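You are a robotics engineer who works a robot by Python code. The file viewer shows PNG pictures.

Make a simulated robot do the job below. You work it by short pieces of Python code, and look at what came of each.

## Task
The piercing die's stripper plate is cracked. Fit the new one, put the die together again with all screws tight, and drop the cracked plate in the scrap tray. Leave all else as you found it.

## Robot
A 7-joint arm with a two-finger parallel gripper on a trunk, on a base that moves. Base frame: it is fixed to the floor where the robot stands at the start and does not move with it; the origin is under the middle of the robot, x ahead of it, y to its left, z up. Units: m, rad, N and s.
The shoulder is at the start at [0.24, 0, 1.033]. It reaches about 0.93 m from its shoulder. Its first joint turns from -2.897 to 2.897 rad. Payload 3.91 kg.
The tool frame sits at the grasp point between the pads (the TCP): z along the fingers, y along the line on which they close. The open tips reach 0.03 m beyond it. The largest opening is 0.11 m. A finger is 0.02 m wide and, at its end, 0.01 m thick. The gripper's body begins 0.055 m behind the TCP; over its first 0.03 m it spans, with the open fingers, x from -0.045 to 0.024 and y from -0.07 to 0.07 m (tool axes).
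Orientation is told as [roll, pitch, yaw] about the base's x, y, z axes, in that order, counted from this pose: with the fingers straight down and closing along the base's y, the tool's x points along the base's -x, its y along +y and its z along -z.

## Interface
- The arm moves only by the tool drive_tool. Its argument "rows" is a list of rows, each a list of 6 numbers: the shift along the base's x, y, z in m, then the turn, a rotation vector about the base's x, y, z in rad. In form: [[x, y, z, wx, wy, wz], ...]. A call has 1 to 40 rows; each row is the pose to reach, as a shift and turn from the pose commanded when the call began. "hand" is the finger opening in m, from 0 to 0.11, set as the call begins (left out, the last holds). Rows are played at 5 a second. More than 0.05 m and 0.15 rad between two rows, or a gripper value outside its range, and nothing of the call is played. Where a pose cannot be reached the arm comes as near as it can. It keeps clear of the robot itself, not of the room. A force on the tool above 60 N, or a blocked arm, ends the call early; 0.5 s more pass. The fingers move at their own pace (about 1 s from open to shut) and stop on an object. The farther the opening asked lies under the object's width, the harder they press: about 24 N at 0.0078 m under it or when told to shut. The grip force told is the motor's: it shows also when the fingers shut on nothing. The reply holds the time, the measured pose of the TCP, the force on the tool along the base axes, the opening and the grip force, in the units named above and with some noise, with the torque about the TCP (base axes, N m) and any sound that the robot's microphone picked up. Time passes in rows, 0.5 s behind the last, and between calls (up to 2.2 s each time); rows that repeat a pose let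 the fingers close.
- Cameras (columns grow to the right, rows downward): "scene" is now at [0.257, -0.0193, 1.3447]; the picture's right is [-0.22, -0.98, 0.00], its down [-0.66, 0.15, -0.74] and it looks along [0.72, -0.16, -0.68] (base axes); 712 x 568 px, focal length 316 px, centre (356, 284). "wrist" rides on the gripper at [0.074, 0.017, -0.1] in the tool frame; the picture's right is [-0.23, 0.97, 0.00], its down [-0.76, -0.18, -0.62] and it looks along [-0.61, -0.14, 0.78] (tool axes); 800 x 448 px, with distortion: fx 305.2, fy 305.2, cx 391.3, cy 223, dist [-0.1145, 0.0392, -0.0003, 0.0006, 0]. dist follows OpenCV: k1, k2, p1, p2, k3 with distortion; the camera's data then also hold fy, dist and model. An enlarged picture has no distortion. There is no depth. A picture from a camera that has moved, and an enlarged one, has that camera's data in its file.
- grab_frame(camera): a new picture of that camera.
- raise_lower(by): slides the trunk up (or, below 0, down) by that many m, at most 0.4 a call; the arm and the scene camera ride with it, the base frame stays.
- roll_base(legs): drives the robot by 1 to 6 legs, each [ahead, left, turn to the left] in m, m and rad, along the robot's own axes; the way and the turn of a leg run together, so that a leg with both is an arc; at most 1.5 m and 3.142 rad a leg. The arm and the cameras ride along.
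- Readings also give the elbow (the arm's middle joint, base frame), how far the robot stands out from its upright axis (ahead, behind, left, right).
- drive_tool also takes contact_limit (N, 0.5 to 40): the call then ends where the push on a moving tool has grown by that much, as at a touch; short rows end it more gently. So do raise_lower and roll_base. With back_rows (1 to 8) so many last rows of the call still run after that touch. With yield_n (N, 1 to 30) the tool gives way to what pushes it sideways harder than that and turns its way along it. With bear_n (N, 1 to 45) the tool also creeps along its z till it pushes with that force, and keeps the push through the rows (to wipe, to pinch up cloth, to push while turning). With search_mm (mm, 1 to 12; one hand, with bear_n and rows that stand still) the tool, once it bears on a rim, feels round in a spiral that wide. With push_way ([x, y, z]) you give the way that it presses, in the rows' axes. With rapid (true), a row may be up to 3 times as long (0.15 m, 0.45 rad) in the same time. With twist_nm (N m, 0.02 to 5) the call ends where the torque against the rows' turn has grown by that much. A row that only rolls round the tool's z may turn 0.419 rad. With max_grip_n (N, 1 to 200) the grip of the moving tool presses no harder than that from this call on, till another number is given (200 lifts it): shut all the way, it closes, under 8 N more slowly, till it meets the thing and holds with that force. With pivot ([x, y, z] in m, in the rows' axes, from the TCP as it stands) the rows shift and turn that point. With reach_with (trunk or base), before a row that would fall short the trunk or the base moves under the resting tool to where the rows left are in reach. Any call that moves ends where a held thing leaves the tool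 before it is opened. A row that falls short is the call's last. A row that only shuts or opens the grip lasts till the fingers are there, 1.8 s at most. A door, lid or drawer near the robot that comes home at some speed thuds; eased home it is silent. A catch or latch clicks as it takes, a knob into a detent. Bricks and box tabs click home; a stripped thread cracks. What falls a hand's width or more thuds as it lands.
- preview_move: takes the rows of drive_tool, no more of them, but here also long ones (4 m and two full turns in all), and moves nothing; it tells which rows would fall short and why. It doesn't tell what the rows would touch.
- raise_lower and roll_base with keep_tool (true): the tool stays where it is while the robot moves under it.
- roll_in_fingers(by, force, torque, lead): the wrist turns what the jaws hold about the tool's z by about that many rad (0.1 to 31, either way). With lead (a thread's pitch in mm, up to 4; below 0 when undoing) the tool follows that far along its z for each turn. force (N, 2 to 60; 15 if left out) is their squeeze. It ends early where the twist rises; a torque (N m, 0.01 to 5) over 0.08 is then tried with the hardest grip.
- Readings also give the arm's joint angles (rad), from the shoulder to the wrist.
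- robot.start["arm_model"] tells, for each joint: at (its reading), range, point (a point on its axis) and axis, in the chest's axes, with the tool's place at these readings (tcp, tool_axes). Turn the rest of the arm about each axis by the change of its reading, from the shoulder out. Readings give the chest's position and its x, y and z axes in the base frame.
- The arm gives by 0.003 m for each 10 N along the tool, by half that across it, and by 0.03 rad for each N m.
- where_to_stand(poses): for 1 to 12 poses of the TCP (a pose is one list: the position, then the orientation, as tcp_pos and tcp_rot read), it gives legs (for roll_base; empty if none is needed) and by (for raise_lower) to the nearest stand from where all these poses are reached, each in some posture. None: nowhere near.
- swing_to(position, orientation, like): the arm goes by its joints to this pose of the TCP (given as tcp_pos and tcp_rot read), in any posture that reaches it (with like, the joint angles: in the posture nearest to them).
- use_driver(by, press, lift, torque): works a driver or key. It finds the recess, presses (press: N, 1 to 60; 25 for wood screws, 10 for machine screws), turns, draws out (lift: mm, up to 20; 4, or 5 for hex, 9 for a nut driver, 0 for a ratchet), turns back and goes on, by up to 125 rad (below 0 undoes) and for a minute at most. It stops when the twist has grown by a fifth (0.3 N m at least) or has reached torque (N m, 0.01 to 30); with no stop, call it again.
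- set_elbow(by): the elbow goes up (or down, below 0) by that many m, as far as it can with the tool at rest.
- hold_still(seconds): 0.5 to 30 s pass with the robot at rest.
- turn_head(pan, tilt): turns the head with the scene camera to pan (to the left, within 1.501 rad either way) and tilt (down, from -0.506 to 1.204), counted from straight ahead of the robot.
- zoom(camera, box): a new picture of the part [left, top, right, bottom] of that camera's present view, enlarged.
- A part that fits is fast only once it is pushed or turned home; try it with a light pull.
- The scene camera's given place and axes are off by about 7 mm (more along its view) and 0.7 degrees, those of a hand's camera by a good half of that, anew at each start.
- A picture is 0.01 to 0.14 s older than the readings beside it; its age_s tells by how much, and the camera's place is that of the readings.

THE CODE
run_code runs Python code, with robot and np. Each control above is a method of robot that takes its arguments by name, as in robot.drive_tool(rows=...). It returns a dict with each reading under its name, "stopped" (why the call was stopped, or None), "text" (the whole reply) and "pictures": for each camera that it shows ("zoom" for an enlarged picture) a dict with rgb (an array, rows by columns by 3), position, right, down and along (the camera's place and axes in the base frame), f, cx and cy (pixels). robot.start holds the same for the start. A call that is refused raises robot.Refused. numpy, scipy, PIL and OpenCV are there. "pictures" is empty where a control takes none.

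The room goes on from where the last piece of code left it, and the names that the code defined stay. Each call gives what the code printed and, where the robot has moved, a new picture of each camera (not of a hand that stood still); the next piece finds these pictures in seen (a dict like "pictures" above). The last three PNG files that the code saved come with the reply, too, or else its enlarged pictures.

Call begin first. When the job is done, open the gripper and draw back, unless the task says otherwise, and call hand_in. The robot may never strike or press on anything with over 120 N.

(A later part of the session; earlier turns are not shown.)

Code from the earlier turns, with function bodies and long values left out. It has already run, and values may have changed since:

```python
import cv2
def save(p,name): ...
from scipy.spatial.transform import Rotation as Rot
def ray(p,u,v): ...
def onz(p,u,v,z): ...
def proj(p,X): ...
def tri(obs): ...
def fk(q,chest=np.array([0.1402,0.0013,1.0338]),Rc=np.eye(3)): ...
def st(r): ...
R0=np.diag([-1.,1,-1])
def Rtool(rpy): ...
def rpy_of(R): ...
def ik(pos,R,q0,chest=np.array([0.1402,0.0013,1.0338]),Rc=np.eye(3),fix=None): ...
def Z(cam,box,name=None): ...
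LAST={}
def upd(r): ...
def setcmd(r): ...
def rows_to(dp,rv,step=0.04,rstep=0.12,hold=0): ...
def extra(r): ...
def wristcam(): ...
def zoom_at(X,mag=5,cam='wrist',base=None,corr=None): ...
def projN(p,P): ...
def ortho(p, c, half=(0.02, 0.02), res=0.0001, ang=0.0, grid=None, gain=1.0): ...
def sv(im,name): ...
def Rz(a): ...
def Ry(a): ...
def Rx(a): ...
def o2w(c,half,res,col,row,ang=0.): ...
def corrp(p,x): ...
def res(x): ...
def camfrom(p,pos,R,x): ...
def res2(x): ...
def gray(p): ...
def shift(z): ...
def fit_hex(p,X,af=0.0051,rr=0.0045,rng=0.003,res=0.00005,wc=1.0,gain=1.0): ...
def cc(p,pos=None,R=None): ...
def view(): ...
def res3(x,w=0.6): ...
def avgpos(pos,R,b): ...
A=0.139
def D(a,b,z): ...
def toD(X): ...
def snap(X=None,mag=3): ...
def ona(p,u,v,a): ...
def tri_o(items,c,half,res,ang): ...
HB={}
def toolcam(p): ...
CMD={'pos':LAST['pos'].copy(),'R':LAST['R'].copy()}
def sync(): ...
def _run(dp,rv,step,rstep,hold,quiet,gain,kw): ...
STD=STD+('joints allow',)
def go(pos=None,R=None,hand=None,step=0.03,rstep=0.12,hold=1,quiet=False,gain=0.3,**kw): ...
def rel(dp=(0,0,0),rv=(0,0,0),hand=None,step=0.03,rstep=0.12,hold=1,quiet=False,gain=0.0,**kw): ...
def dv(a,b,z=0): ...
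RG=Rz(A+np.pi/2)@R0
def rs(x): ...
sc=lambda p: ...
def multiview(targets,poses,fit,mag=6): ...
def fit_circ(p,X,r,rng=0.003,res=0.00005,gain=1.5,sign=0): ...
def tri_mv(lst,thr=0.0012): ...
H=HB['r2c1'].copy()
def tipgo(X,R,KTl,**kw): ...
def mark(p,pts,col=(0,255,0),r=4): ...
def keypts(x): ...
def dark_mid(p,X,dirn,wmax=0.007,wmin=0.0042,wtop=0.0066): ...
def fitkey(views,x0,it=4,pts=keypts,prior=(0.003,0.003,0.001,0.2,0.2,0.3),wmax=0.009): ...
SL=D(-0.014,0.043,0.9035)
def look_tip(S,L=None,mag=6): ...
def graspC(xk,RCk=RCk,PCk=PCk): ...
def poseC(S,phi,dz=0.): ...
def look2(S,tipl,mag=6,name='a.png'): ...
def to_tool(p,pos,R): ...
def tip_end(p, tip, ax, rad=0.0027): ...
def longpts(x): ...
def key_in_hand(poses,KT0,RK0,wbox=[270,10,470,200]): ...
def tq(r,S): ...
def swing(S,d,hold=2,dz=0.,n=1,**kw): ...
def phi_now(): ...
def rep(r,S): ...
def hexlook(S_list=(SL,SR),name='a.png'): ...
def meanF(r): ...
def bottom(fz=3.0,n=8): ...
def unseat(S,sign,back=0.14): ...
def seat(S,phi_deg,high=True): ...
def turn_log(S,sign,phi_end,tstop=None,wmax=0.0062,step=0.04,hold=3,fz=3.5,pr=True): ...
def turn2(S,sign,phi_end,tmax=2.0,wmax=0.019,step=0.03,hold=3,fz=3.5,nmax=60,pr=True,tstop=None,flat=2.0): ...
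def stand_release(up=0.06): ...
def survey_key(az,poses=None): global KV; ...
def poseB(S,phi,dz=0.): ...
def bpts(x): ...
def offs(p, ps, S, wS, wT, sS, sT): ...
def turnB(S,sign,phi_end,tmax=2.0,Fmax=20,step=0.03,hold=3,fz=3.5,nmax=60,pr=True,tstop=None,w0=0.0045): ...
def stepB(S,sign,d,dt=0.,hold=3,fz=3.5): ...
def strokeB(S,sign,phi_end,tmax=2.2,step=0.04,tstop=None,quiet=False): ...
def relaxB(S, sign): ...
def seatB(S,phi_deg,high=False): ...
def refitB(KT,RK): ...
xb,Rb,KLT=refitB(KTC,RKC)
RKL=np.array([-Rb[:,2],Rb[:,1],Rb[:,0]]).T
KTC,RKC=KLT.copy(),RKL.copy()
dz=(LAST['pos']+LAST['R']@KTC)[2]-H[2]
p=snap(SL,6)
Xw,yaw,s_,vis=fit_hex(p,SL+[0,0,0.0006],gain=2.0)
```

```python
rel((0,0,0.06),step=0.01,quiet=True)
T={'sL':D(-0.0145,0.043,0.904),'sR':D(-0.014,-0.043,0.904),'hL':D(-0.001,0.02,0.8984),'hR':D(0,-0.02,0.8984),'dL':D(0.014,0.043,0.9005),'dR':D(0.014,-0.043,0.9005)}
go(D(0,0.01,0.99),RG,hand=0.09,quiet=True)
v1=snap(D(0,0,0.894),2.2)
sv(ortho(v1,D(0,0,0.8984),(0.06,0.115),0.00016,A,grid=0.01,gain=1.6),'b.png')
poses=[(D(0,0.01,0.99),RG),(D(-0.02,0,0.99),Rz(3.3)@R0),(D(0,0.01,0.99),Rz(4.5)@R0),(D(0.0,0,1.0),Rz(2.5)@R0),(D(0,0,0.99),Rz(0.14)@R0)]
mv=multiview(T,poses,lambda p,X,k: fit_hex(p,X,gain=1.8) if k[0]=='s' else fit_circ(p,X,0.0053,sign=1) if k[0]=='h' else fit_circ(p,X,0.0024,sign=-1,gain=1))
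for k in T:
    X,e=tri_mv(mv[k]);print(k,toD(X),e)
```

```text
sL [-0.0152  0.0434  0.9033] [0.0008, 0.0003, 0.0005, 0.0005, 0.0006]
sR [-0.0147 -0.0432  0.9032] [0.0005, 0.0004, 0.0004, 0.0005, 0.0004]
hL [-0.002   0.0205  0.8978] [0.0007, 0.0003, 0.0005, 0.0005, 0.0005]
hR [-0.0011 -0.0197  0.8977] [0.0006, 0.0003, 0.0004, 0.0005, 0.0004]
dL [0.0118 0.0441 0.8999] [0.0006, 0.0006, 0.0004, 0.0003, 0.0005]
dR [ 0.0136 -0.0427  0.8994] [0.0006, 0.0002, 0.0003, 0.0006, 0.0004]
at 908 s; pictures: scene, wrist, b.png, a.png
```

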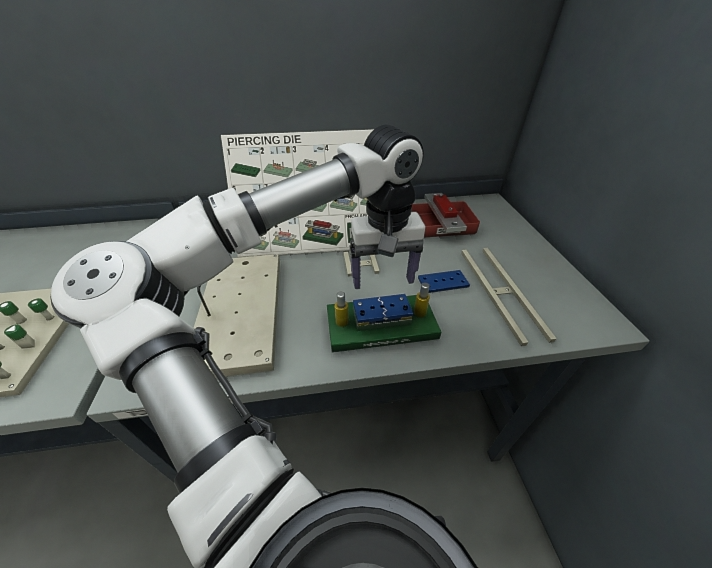

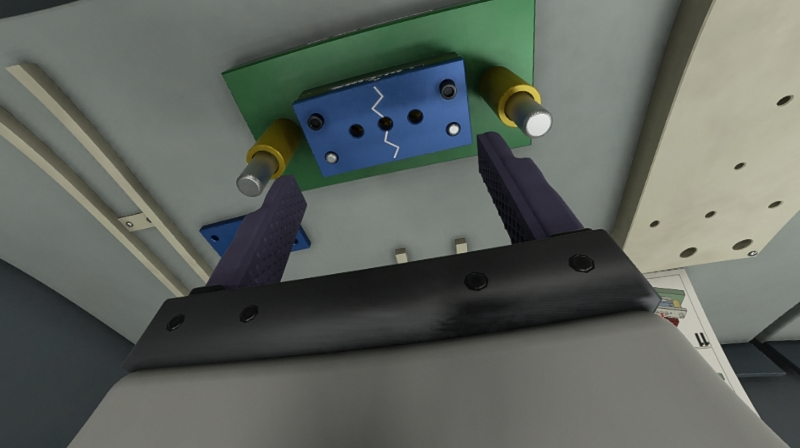

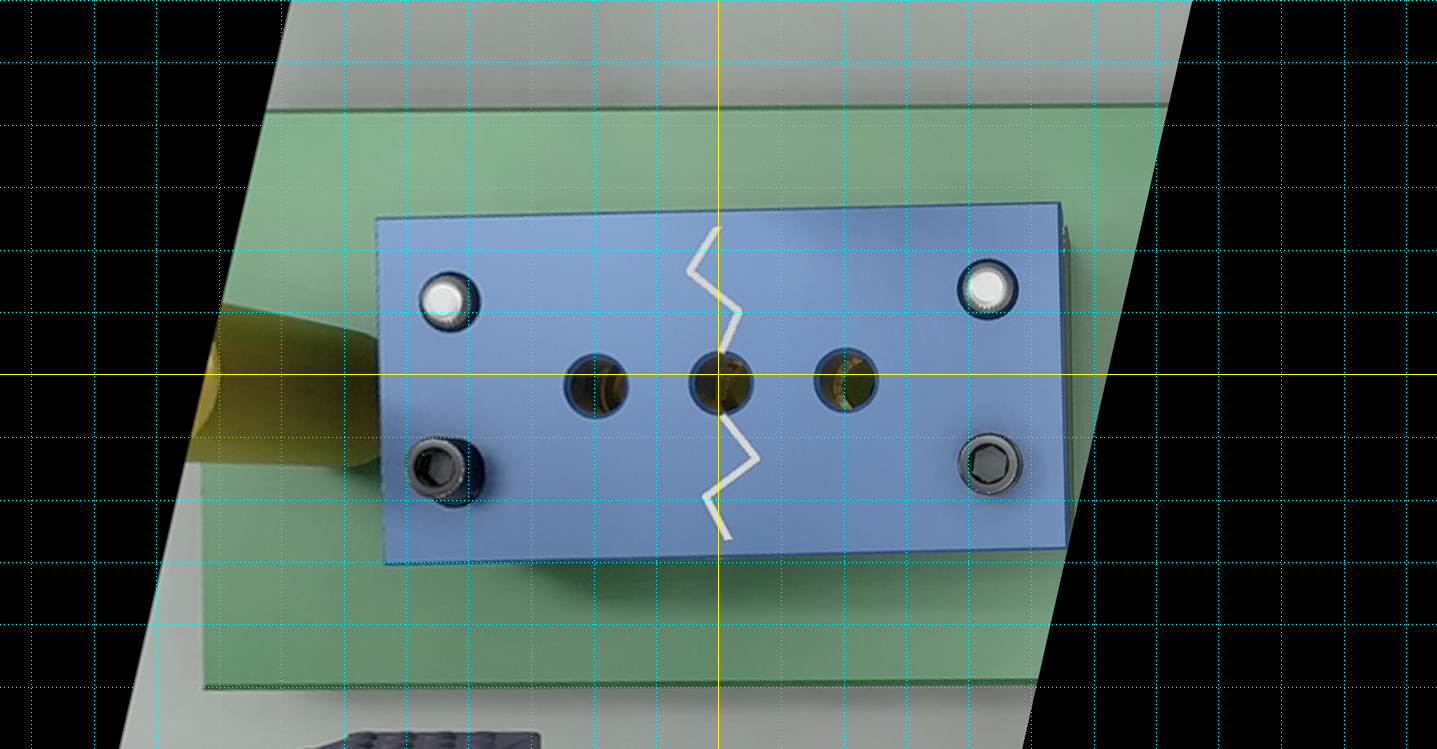

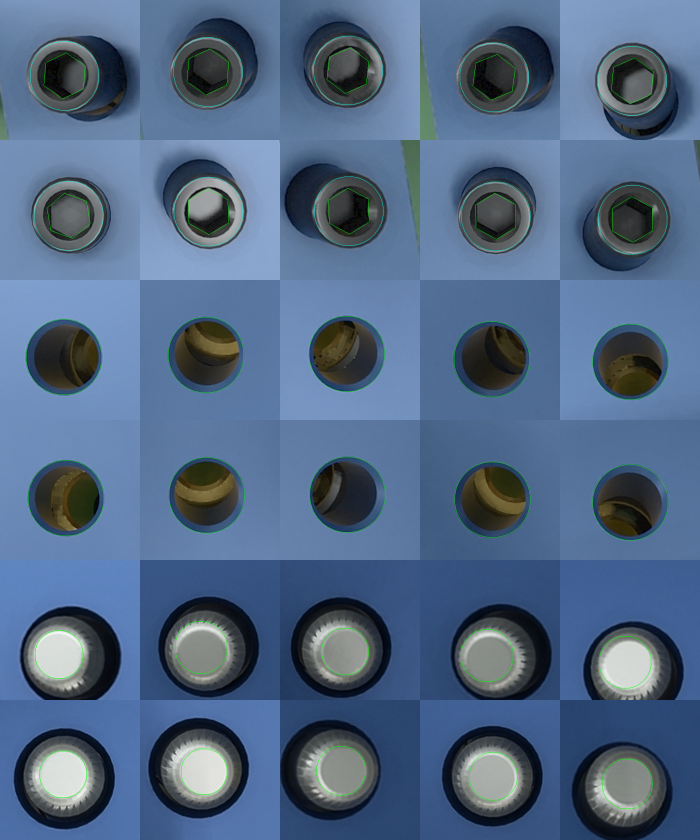

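```python
SL=D(-0.0151,0.0433,0.9035);SR=D(-0.0146,-0.043,0.9035)
def over(S,z,R=RG,hand=0.02):
    go([S[0],S[1],max(z+0.05,0.985)],R,hand=hand,quiet=True)
    go([S[0],S[1],z+0.02],R,step=0.01,quiet=True)
    go([S[0],S[1],z+0.006],R,step=0.004,quiet=True,contact_limit=4)
    return go([S[0],S[1],z],R,step=0.002,contact_limit=4)
over(SL,0.9295)
r=upd(robot.roll_in_fingers(by=-6.28,force=15,lead=-1.0));sync();print(r['text'])
look2(SL,np.array([0,0,0.03]),mag=5);print()
```

```text
t 914.8 D [-0.0157  0.0434  0.9295] rot [0.0, 0.002, 1.708] err [-0.6  0.1  0. ] F [0.5, -0.3, -0.7] T [0.02, 0.01, 0.02] w 0.0205 g 0.1 stop None
time_s: 937.1
tcp_pos: [0.668, -0.0092, 0.93]
tcp_rot: [0.002, -0.004, -1.455]
contact_force: [0.9, 0.1, 0.3]
mean force: [0.11, -0.07, 0.14]
torque: [0.02, 0.0, -0.01]
width: 0.0166
grip_force: 0.0
joint angles: [-1.019, 1.719, 1.393, 2.042, 1.356, 1.656, -2.735]
elbow: [0.4573, 0.2859, 1.0943]
trunk travel left (down, up): [-0.551, 0.131]
robot x, y, heading: [0.0045, -0.0001, 0.001]
stands out: [0.723, 0.34, 0.35, 0.34]
chest position: [0.1436, 0.0015, 1.0354]
chest axes: [[1.0, -0.002, 0.0], [0.002, 1.0, 0.0], [0.0, 0.0, 1.0]]
head pan, tilt: [0.0, 0.75]
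fingers rolled: -6.283
strokes: 3
tip-S [ 0.635  -0.7229 -3.7574]
at 937 s; pictures: scene, wrist, a.png
```

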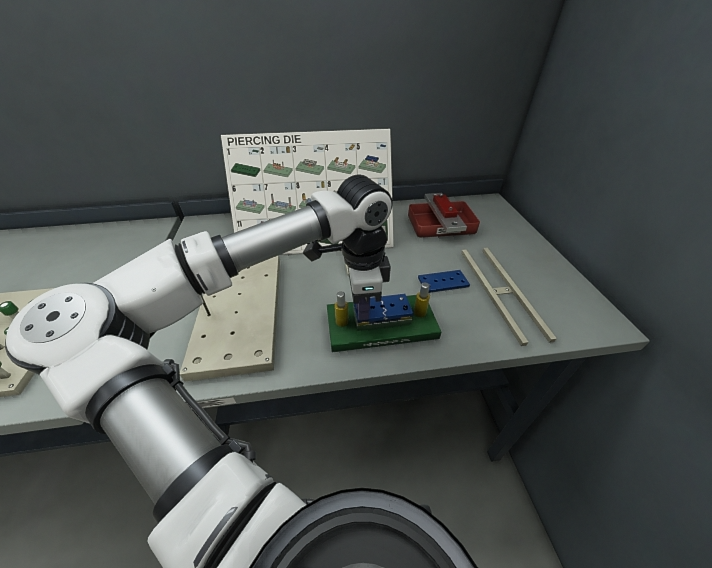

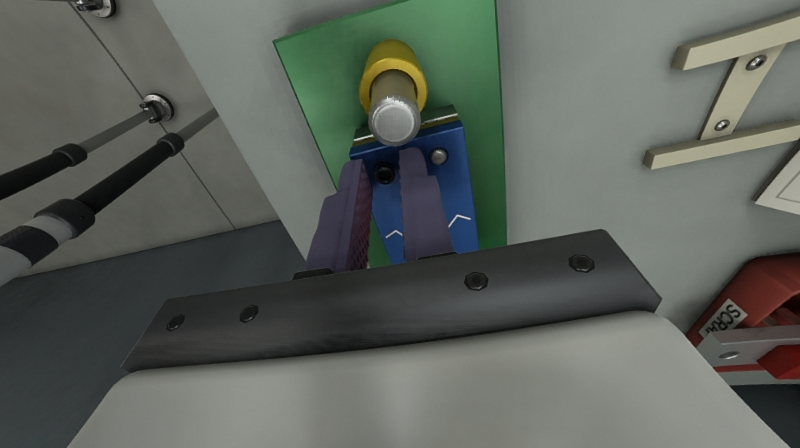

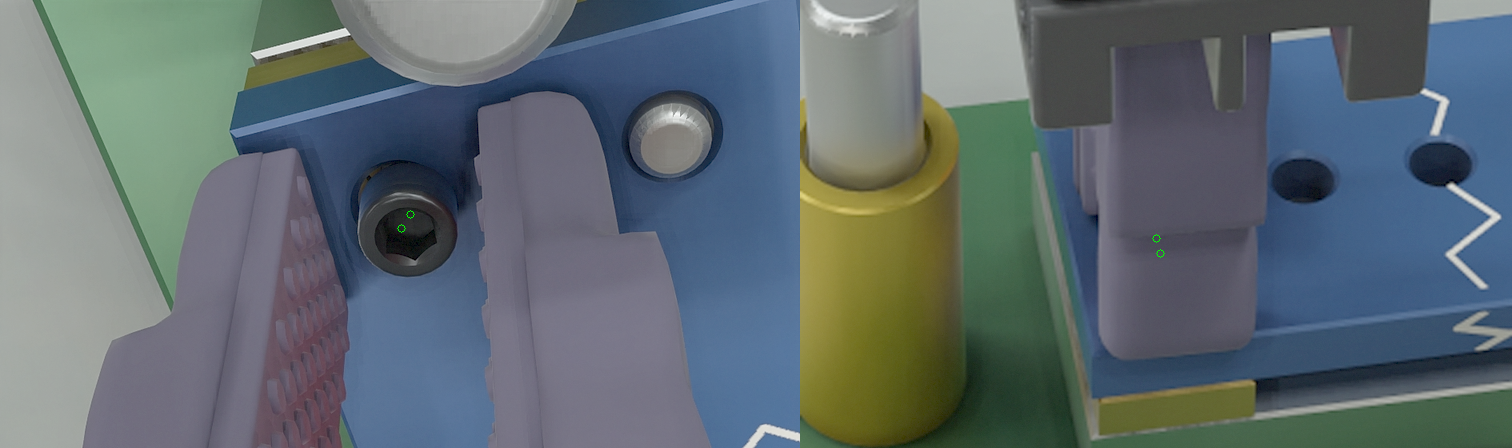

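```python
def brief(r): print([l for l in r['text'].split('\n') if not l.startswith(STD)],toD(LAST['pos']),r['tcp_rot'],r['width'],r['grip_force'],r['contact_force'],r['torque'],r['time_s'])
r=upd(robot.roll_in_fingers(by=-31,force=15,lead=-1.0));sync();brief(r)
look2(SL+[0,0,0.006],np.array([0,0,0.03]),mag=5);print()
```

```text
['mean force: [0.13, 0.11, -0.03]', 'fingers rolled: -15.708', 'strokes: 6'] [-0.015   0.044   0.9335] [0.008, 0.003, -1.444] 0.0154 0.0 [-0.3, 0.5, -0.5] [-0.01, 0.03, 0.0] 1001.0
tip-S [ 0.7175  1.0633 -5.8575]
at 1001 s; pictures: scene, wrist, a.png
```

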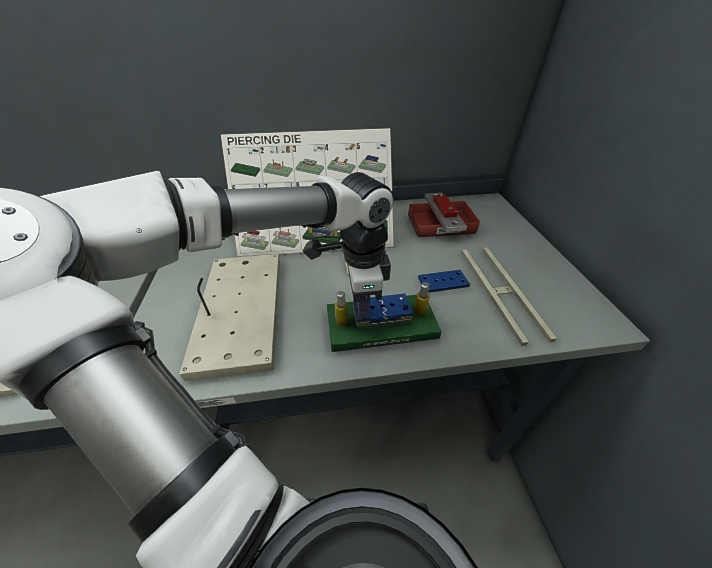

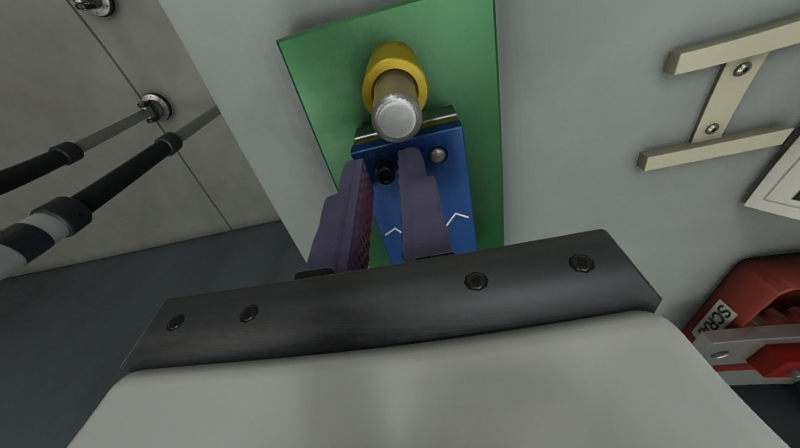

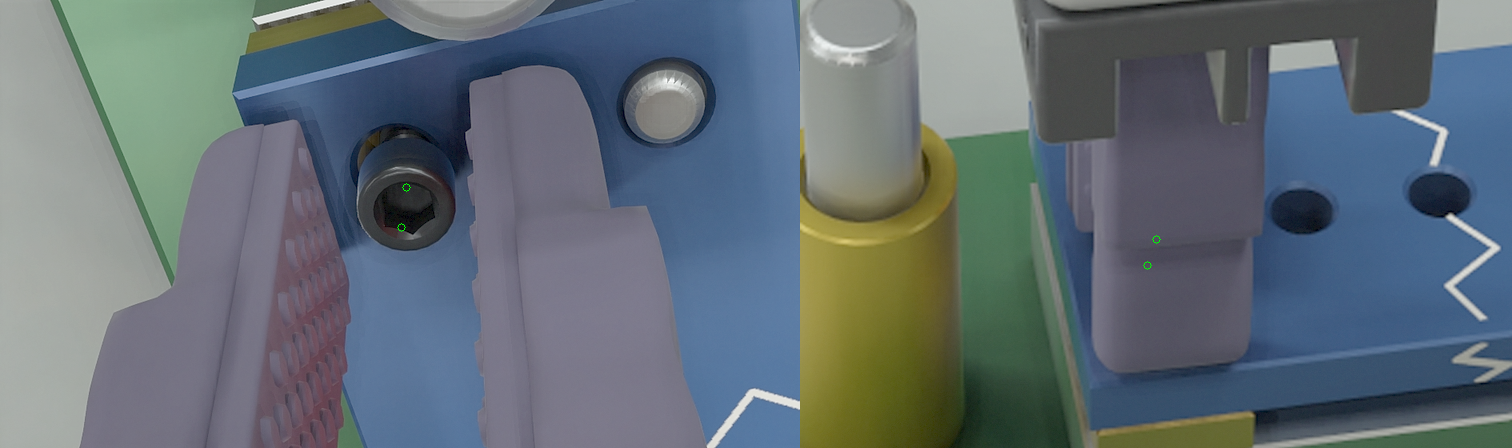

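```python
tot=-22.0
for i in range(3):
    r=upd(robot.roll_in_fingers(by=-31,force=15,lead=-1.0));sync();brief(r);tot+=r['fingers rolled']
    if r['stopped'] or r['grip_force']>3: break
print(tot/6.283)
look2(SL+[0,0,0.01],np.array([0,0,0.03]),mag=5);print()
```

```text
['fingers rolled: -6.283', 'strokes: 3', 'stopped: it has come off its thread and is still held'] [-0.0156  0.0425  0.9408] [0.003, 0.009, -1.436] 0.008 18.1 [0.5, -0.1, 0.0] [0.0, 0.03, -0.02] 1028.1
-4.501512016552602
tip-S [-0.2742  0.6569 -3.3912]
at 1028 s; pictures: scene, wrist, a.png
```

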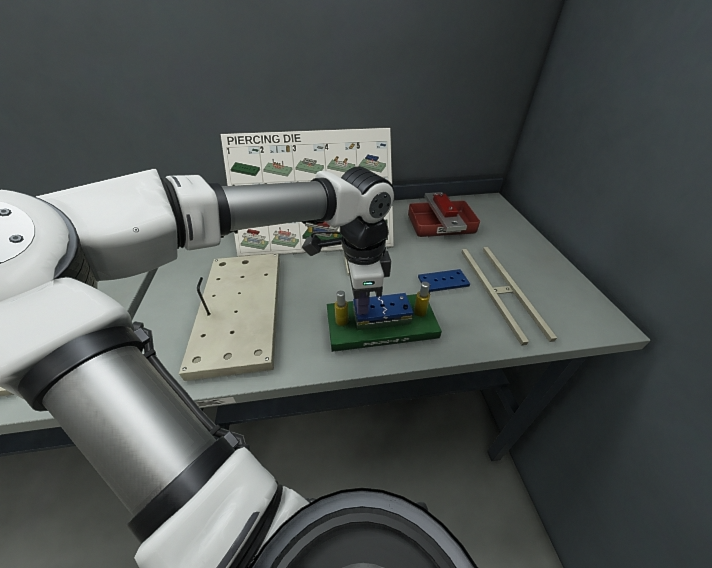

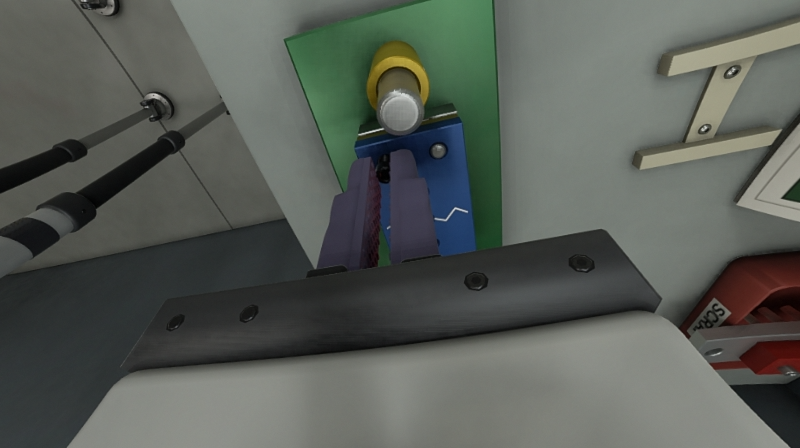

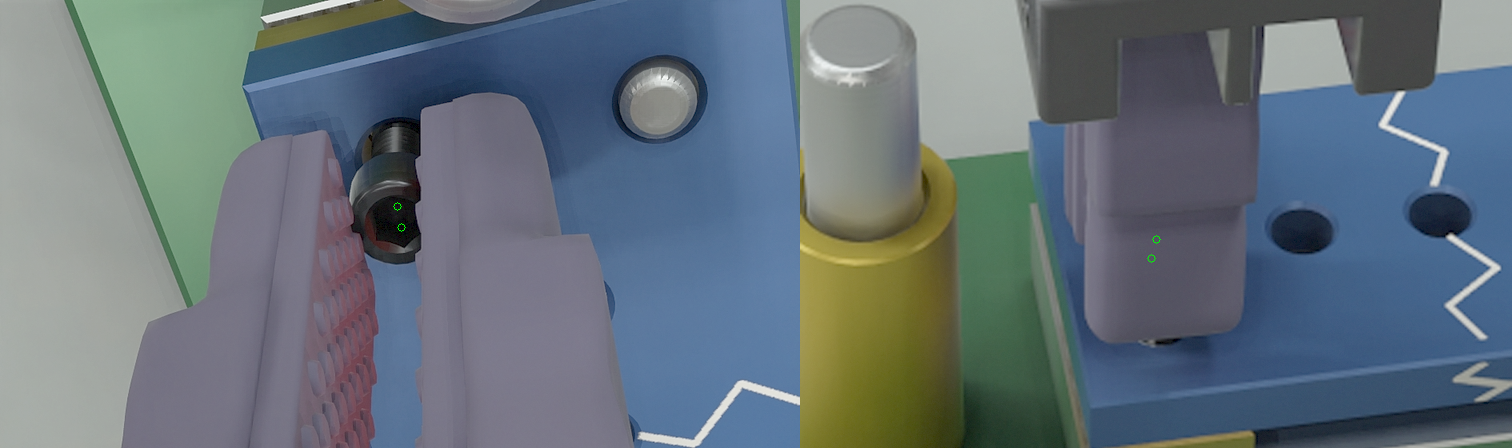

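```python
r=rel((0,0,0.042),step=0.003,contact_limit=5)
rel((0,0,0.06),step=0.015)
def screwpts(x):
    R=Rot.from_rotvec(x[3:6]).as_matrix()
    return [(x[:3]+R@np.array([0,0,z]),R[:,2]) for z in np.arange(0.004,0.03,0.003)]
def screw_in_hand(yaws,T0=np.array([0,0,0.0695]),at=None):
    V=[];at=D(-0.04,0.17,1.0) if at is None else at
    for yaw in yaws:
        go(at+[0,0,0.03] if abs(toD(CMD['pos'])[1]-0.17)>0.03 else at,Rz(yaw)@R0,quiet=True);upd(robot.hold_still(seconds=0.5))
        s=robot.grab_frame(camera='scene')['pictures']['scene'];tw=LAST['pos']+LAST['R']@np.array([0,0,0.05])
        ps=sc(zoom_at(tw,9,cam='scene',base=s,corr=sc));V.append(to_tool(ps,avgpos(LAST['pos'],LAST['R'],wristcam()),LAST['R']))
    w=toolcam(Z('wrist',[320,110,453,185]))
    x=fitkey(V+[w],np.r_[T0,np.pi,0,0],pts=screwpts,prior=(0.003,0.003,0.0005,0.1,0.1,0.1),wmax=0.008)
    R=Rot.from_rotvec(x[3:]).as_matrix();ds=[tip_end(p,x[:3],R[:,2],0.0025) for p in V+[w]]
    T=x[:3]+R[:,2]*np.median(ds);print('tip',T,'axis',R[:,2],np.round(np.array(ds)*1000,1))
    sv(np.hstack([cv2.resize(mark(p,[T+R[:,2]*h for h in(0,0.015,0.03)],r=3),(400,320) if i<len(V) else (570,320)) for i,p in enumerate(V+[w])]),'a.png')
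    return T,R[:,2]
ST,SA=screw_in_hand([A+1.5*np.pi,A+1.5*np.pi,A+np.pi,A+0.5*np.pi])
```

```text
t 1031.4 D [-0.014   0.0437  0.9822] rot [0.003, 0.009, -1.436] err [ 1.4  1.4 -0.6] F [0.8, -0.1, -0.2] T [0.02, -0.03, -0.04] w 0.008 g 18.2 stop None
t 1032.6 D [-0.0144  0.0427  1.0421] rot [0.003, 0.009, -1.436] err [ 1.2  0.3 -0.7] F [-0.8, 0.5, -0.7] T [0.01, -0.02, 0.0] w 0.008 g 18.3 stop None
n 37 rms mm 0.265709957603636
tip [-0.0003 -0.0004  0.0721] axis [ 0.0038 -0.0101 -0.9999] [-4.2 -2.6 -2.3 -4.2 -2.1]
at 1043 s; pictures: scene, wrist
```

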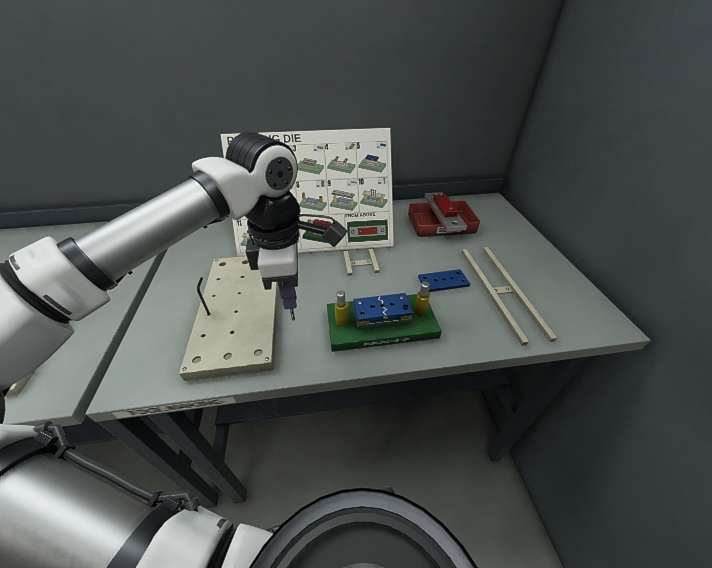

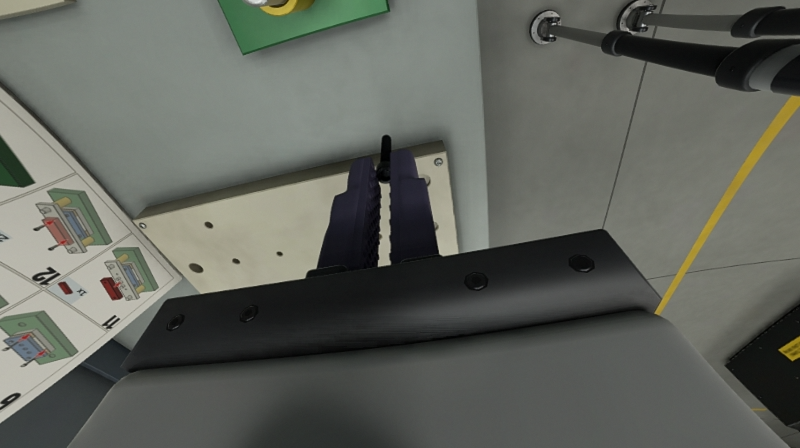

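```python
H2=HB['r2c2'].copy();H2[2]=0.865;H3=HB['r3c2'].copy();H3[2]=0.865
def above(Hh,T,R=RG,dz=0.004):
    tipgo(Hh+[0,0,0.085],R,T,quiet=True)
    tipgo(Hh+[0,0,0.02],R,T,step=0.012,quiet=True)
    return tipgo(Hh+[0,0,dz],R,T,step=0.003,contact_limit=3)
above(H2,ST)
p,ps=look2(H2,ST)
```

```text
t 1048.6 D [0.0571 0.2997 0.9403] rot [-0.002, 0.004, 1.712] err [ 0.4  0.5 -0.8] F [0.3, -0.9, -0.4] T [-0.01, 0.0, 0.0] w 0.008 g 18.4 stop None
tip-S [0.6934 0.5697 3.5675]
at 1049 s; pictures: scene, wrist, a.png
```

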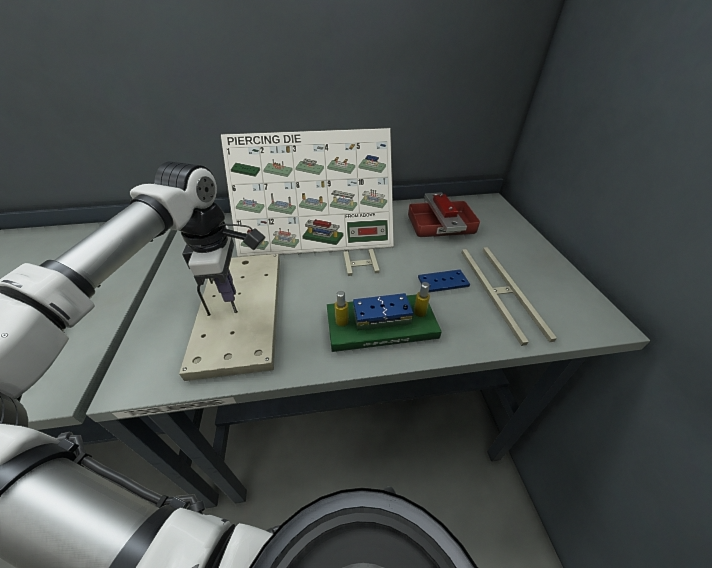

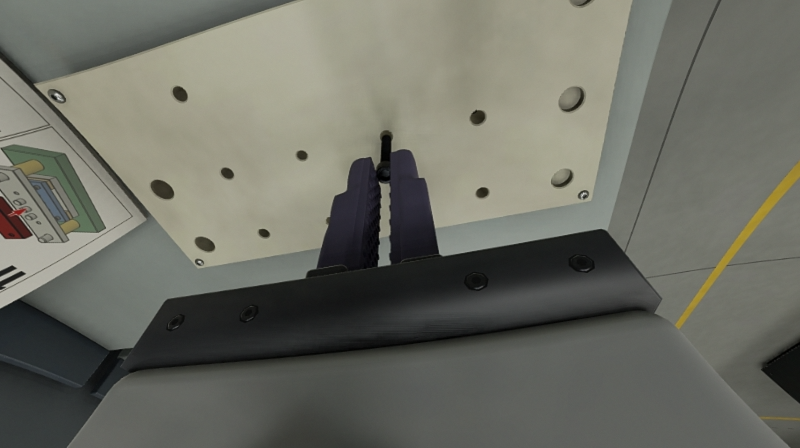

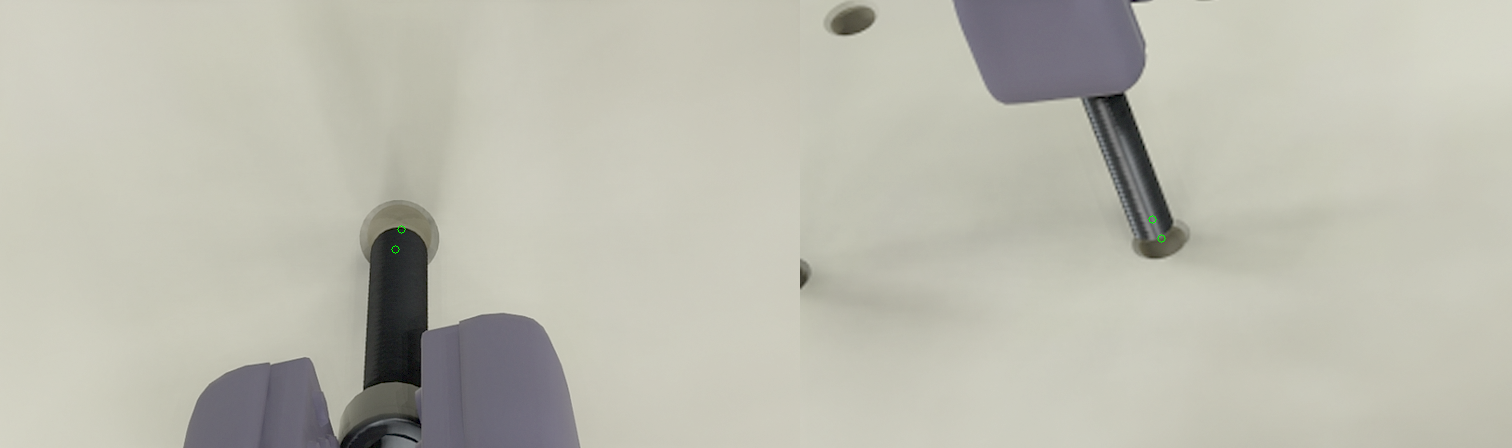

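```python
r=rel(dv(0,-0.0003,-0.027),step=0.001,contact_limit=2.5)
dz=(LAST['pos']+LAST['R']@ST)[2]-H2[2];print(dz)
if dz<-0.016:
    SP1={'pos':LAST['pos'].copy(),'R':LAST['R'].copy()}
    rel(hand=0.02,hold=4,quiet=True); rel((0,0,0.09),step=0.01,quiet=True)
    save(snap(H2+[0,0,0.02],3),'a.png')
    go(D(0,0.1,1.01),RG,quiet=True)
    over(SR,0.9295)
    tot=0
    for i in range(4):
        r=upd(robot.roll_in_fingers(by=-31,force=15,lead=-1.0));sync();brief(r);tot+=r['fingers rolled']
        if r['stopped'] or r['grip_force']>3: break
    print(tot/6.283)
    look2(SR+[0,0,0.01],np.array([0,0,0.03]),mag=5,name='b.png')
```

```text
t 1054.6 D [0.0559 0.2975 0.9162] rot [-0.003, 0.004, 1.71] err [-0.6 -1.8  2.4] F [-0.1, -0.4, 0.8] T [0.01, 0.02, 0.0] w 0.008 g 18.0 stop stopped in row 28: the force on the tool changed by as much as was asked; the commanded pose now lies on the row's line, as far along as the tool got
   ! stopped in row 28: the force on the tool changed by as much as was asked; the commanded pose now lies on the row's line, as far along as the tool got
-0.02085120550231334
t 1065.7 D [-0.0148 -0.0429  0.9304] rot [-0.006, -0.004, 1.704] err [-0.2  0.1  0.9] F [-0.1, 0.2, 1.0] T [0.04, 0.0, -0.01] w 0.02 g 0.1 stop None
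['mean force: [-0.02, 0.05, 0.02]', 'fingers rolled: -18.675', 'strokes: 7'] [-0.0135 -0.0428  0.9321] [0.009, -0.007, -1.58] 0.0166 0.0 [0.0, 0.0, 0.4] [0.02, 0.0, 0.01] 1135.6
['fingers rolled: -9.425', 'strokes: 4', 'stopped: it has come off its thread and is still held'] [-0.0157 -0.0431  0.9397] [0.012, -0.004, -1.571] 0.0084 16.9 [-0.8, 1.2, -0.2] [-0.02, -0.03, 0.0] 1174.6
-4.472385802960369
tip-S [-0.5575  0.125  -3.7692]
at 1175 s; pictures: scene, wrist, a.png, b.png
```

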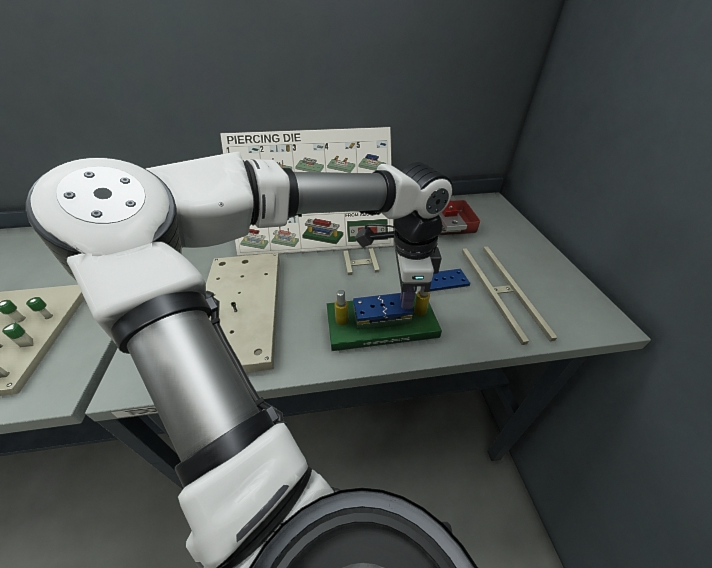

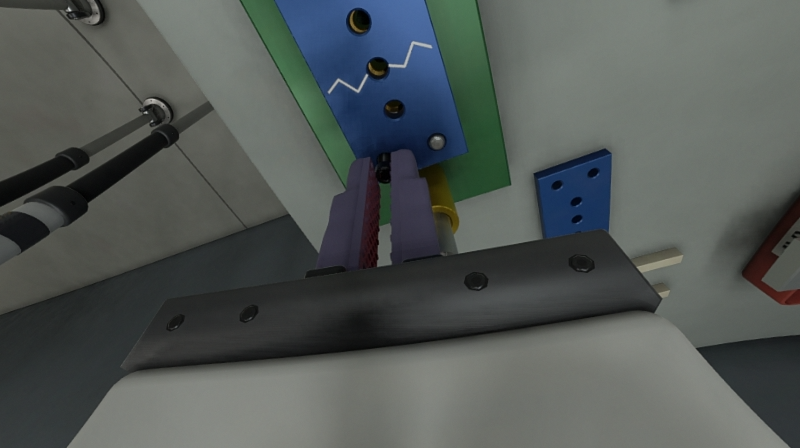

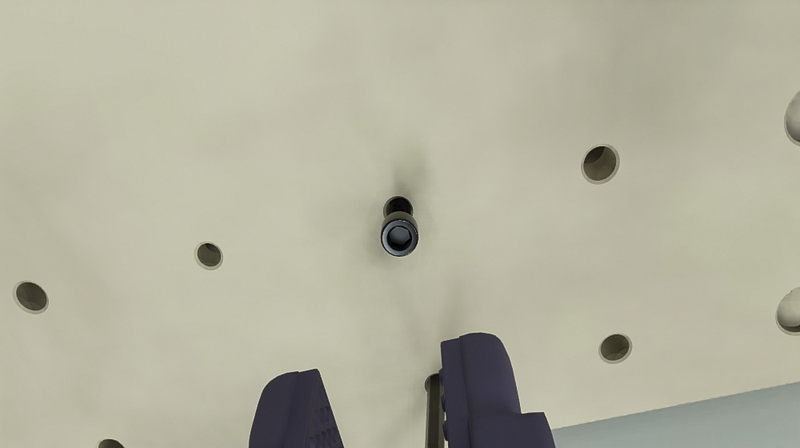

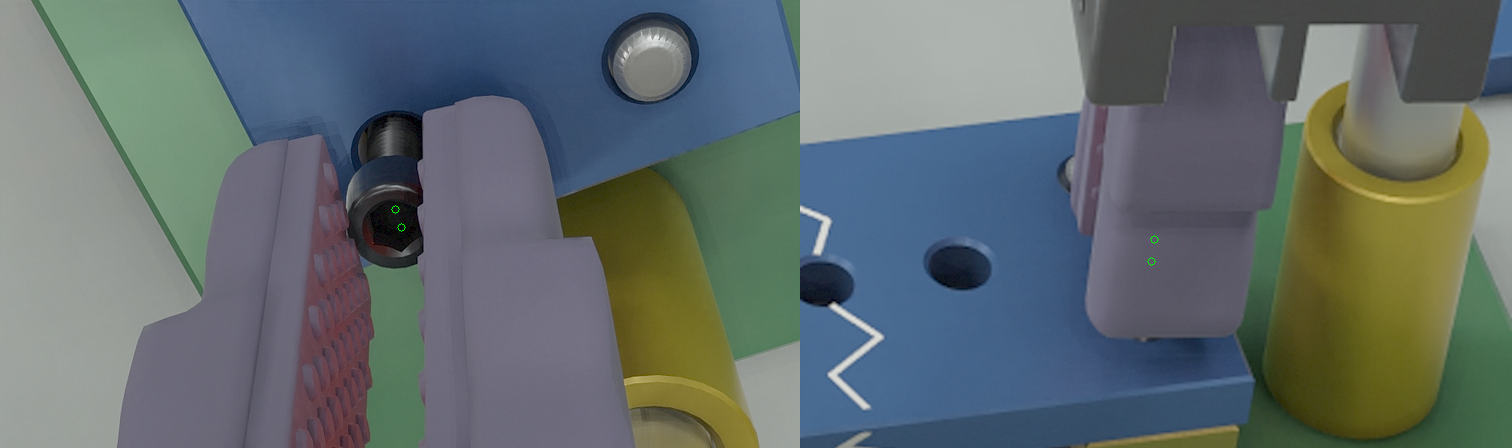

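```python
r=rel((0,0,0.042),step=0.003,contact_limit=5)
rel((0,0,0.06),step=0.015,quiet=True)
ST2,SA2=screw_in_hand([A+1.4*np.pi,A+1.4*np.pi,A+np.pi,A+0.5*np.pi],T0=np.array([0,0,0.072]))
above(H3,ST2)
p,ps=look2(H3,ST2)
```

```text
t 1177.9 D [-0.0167 -0.0438  0.9801] rot [0.011, -0.004, -1.571] err [-0.9 -0.8 -1.6] F [-0.3, -0.7, 0.1] T [0.0, -0.02, -0.03] w 0.0084 g 17.3 stop None
n 41 rms mm 0.1613654077071753
tip [-0.0002 -0.0005  0.0722] axis [ 0.0018  0.0093 -1.    ] [-0.8  0.5 -0.2  0.2 -0.3]
t 1195.1 D [0.1125 0.2987 0.9413] rot [-0.001, 0.001, 1.709] err [-0.  -0.7  0.1] F [-0.3, 0.7, -0.5] T [-0.02, 0.0, 0.01] w 0.0084 g 16.7 stop None
tip-S [-0.1152 -0.49    4.4031]
at 1195 s; pictures: scene, wrist, a.png
```

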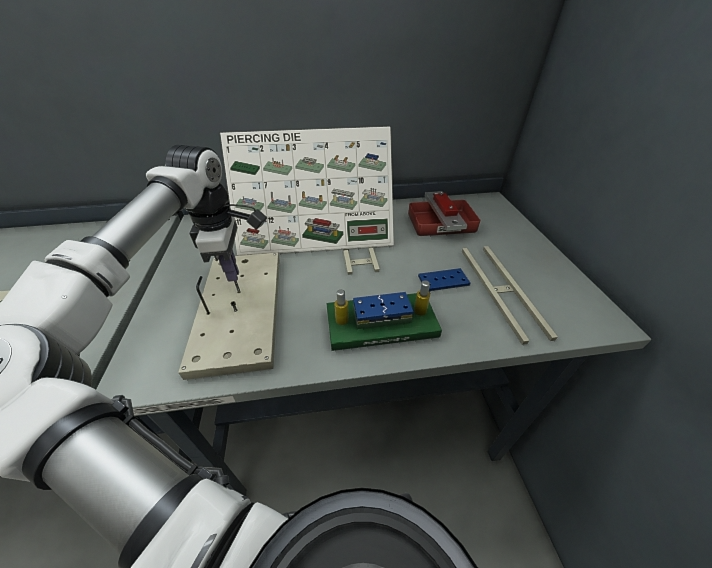

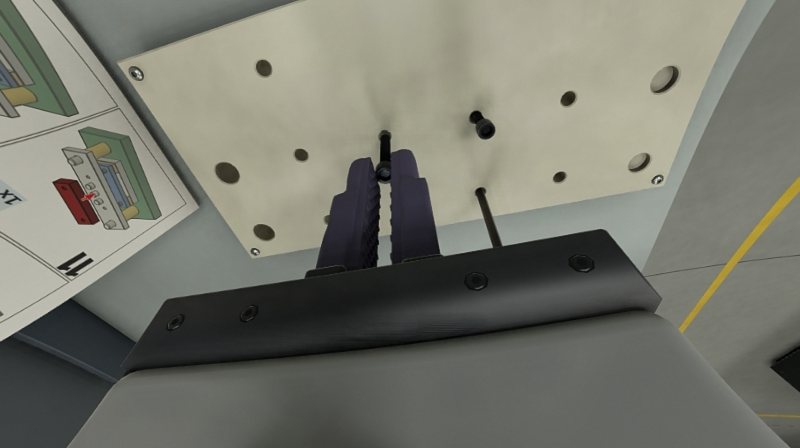

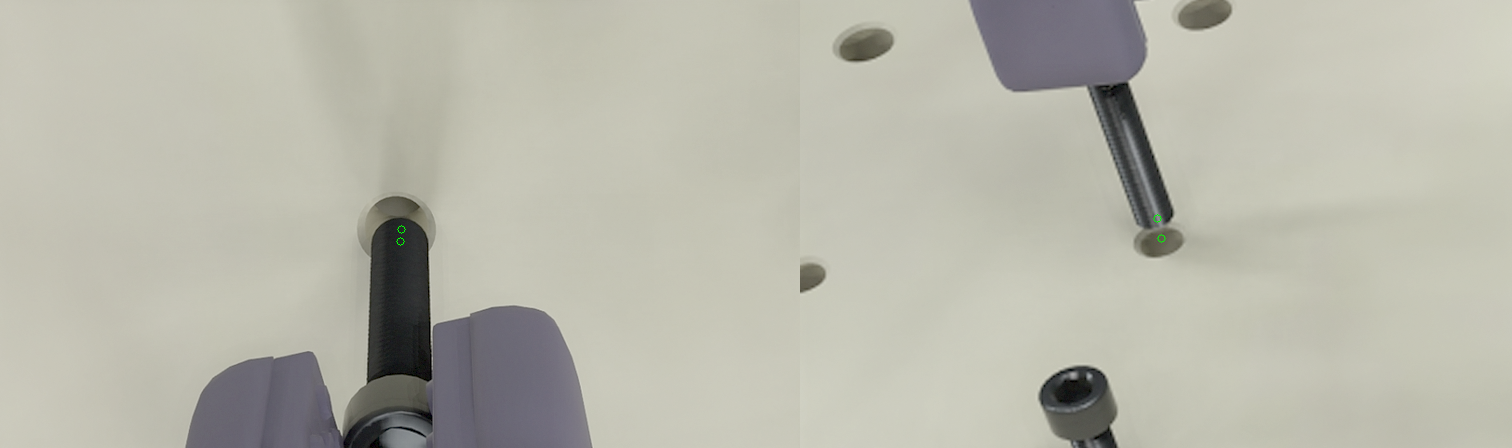

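```python
r=rel(dv(0.0004,0.0003,-0.002),hold=2,quiet=True)
r=rel((0,0,-0.024),step=0.001,contact_limit=2.5)
dz=(LAST['pos']+LAST['R']@ST2)[2]-H3[2];print(dz)
if dz<-0.008:
    SP2={'pos':LAST['pos'].copy(),'R':LAST['R'].copy()}
    rel(hand=0.02,hold=4,quiet=True); rel((0,0,0.08),step=0.01,quiet=True)
    save(snap(H3+[0,0,0.02],3),'a.png')
    go(D(0,0.1,1.01),RG,quiet=True,hand=0.08)
    go(D(0,0.0,0.99),RG,quiet=True)
    v1=snap(D(0,0,0.894),2.5)
    sv(ortho(v1,D(0,0,0.8984),(0.04,0.07),0.0001,A,grid=0.01,gain=1.6),'b.png')
```

```text
t 1199.6 D [0.1134 0.2995 0.9253] rot [-0.001, -0.001, 1.709] err [ 0.4  0.1 10.1] F [0.1, 0.4, 0.3] T [-0.03, 0.05, 0.0] w 0.0084 g 16.8 stop stopped in row 16: the force on the tool changed by as much as was asked; the commanded pose now lies on the row's line, as far along as the tool got
   ! stopped in row 16: the force on the tool changed by as much as was asked; the commanded pose now lies on the row's line, as far along as the tool got
-0.011871629485127433
at 1207 s; pictures: scene, wrist, a.png, b.png
```

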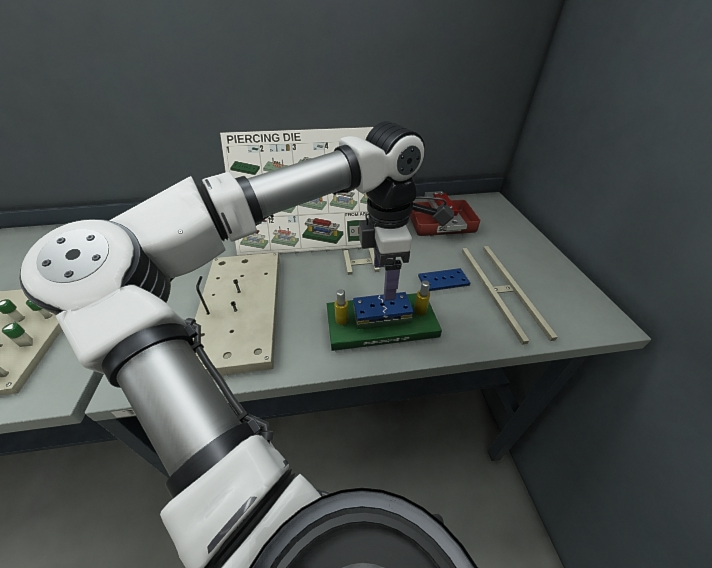

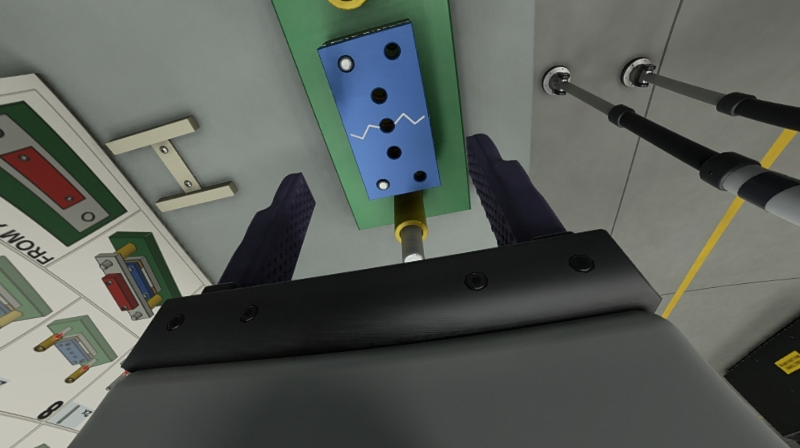

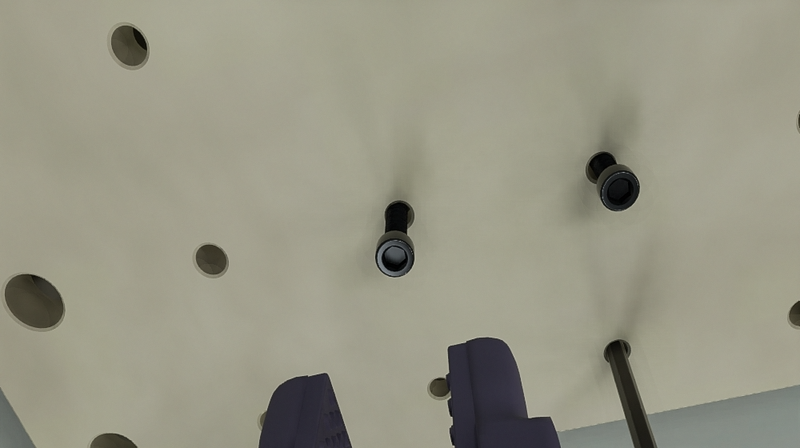

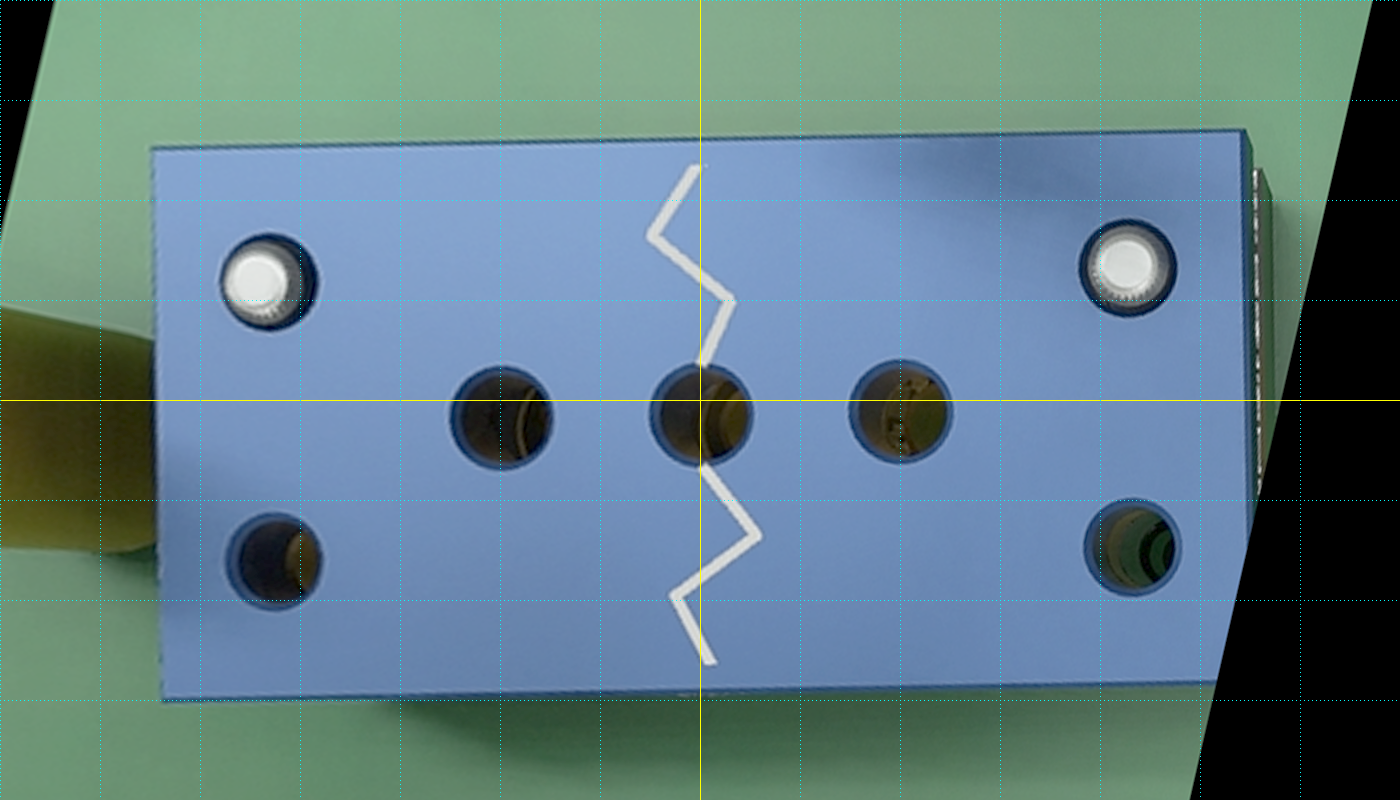

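```python
RP=Rz(0.012)@RG
go(D(-0.0012,0,0.95),RP,hand=0.072,step=0.01,quiet=True)
go(D(-0.0012,0,0.925),RP,step=0.005,contact_limit=4,quiet=True)
go(D(-0.0012,0,0.9165),RP,step=0.002,contact_limit=4)
rel(hand=0.0,hold=6)
r=rel((0,0,0.006),step=0.001,contact_limit=8,hold=3)
save(Z('scene',[335,275,435,345]),'a.png')
```

```text
t 1211.1 D [-0.0012 -0.0005  0.9178] rot [0.003, 0.001, 1.719] err [ 0.  -0.5  1.3] F [0.6, 1.0, -1.0] T [-0.01, 0.04, 0.01] w 0.0721 g 0.0 stop None
t 1213.1 D [-0.0009 -0.0004  0.9179] rot [-0.007, 0.002, 1.726] err [ 0.3 -0.2  1. ] F [0.3, 0.2, -0.3] T [0.0, -0.08, 0.03] w 0.0559 g 23.8 stop None
   ! mean force: [0.27, 0.12, 0.0]
t 1215.1 D [-0.001   0.0001  0.921 ] rot [-0.007, 0.002, 1.726] err [ 0.1  0.3 -1.9] F [-0.9, 1.0, -3.8] T [0.02, 0.02, 0.01] w 0.0559 g 23.8 stop None
   ! mean force: [-0.17, 0.16, -4.62]
at 1215 s; pictures: scene, wrist, a.png
```

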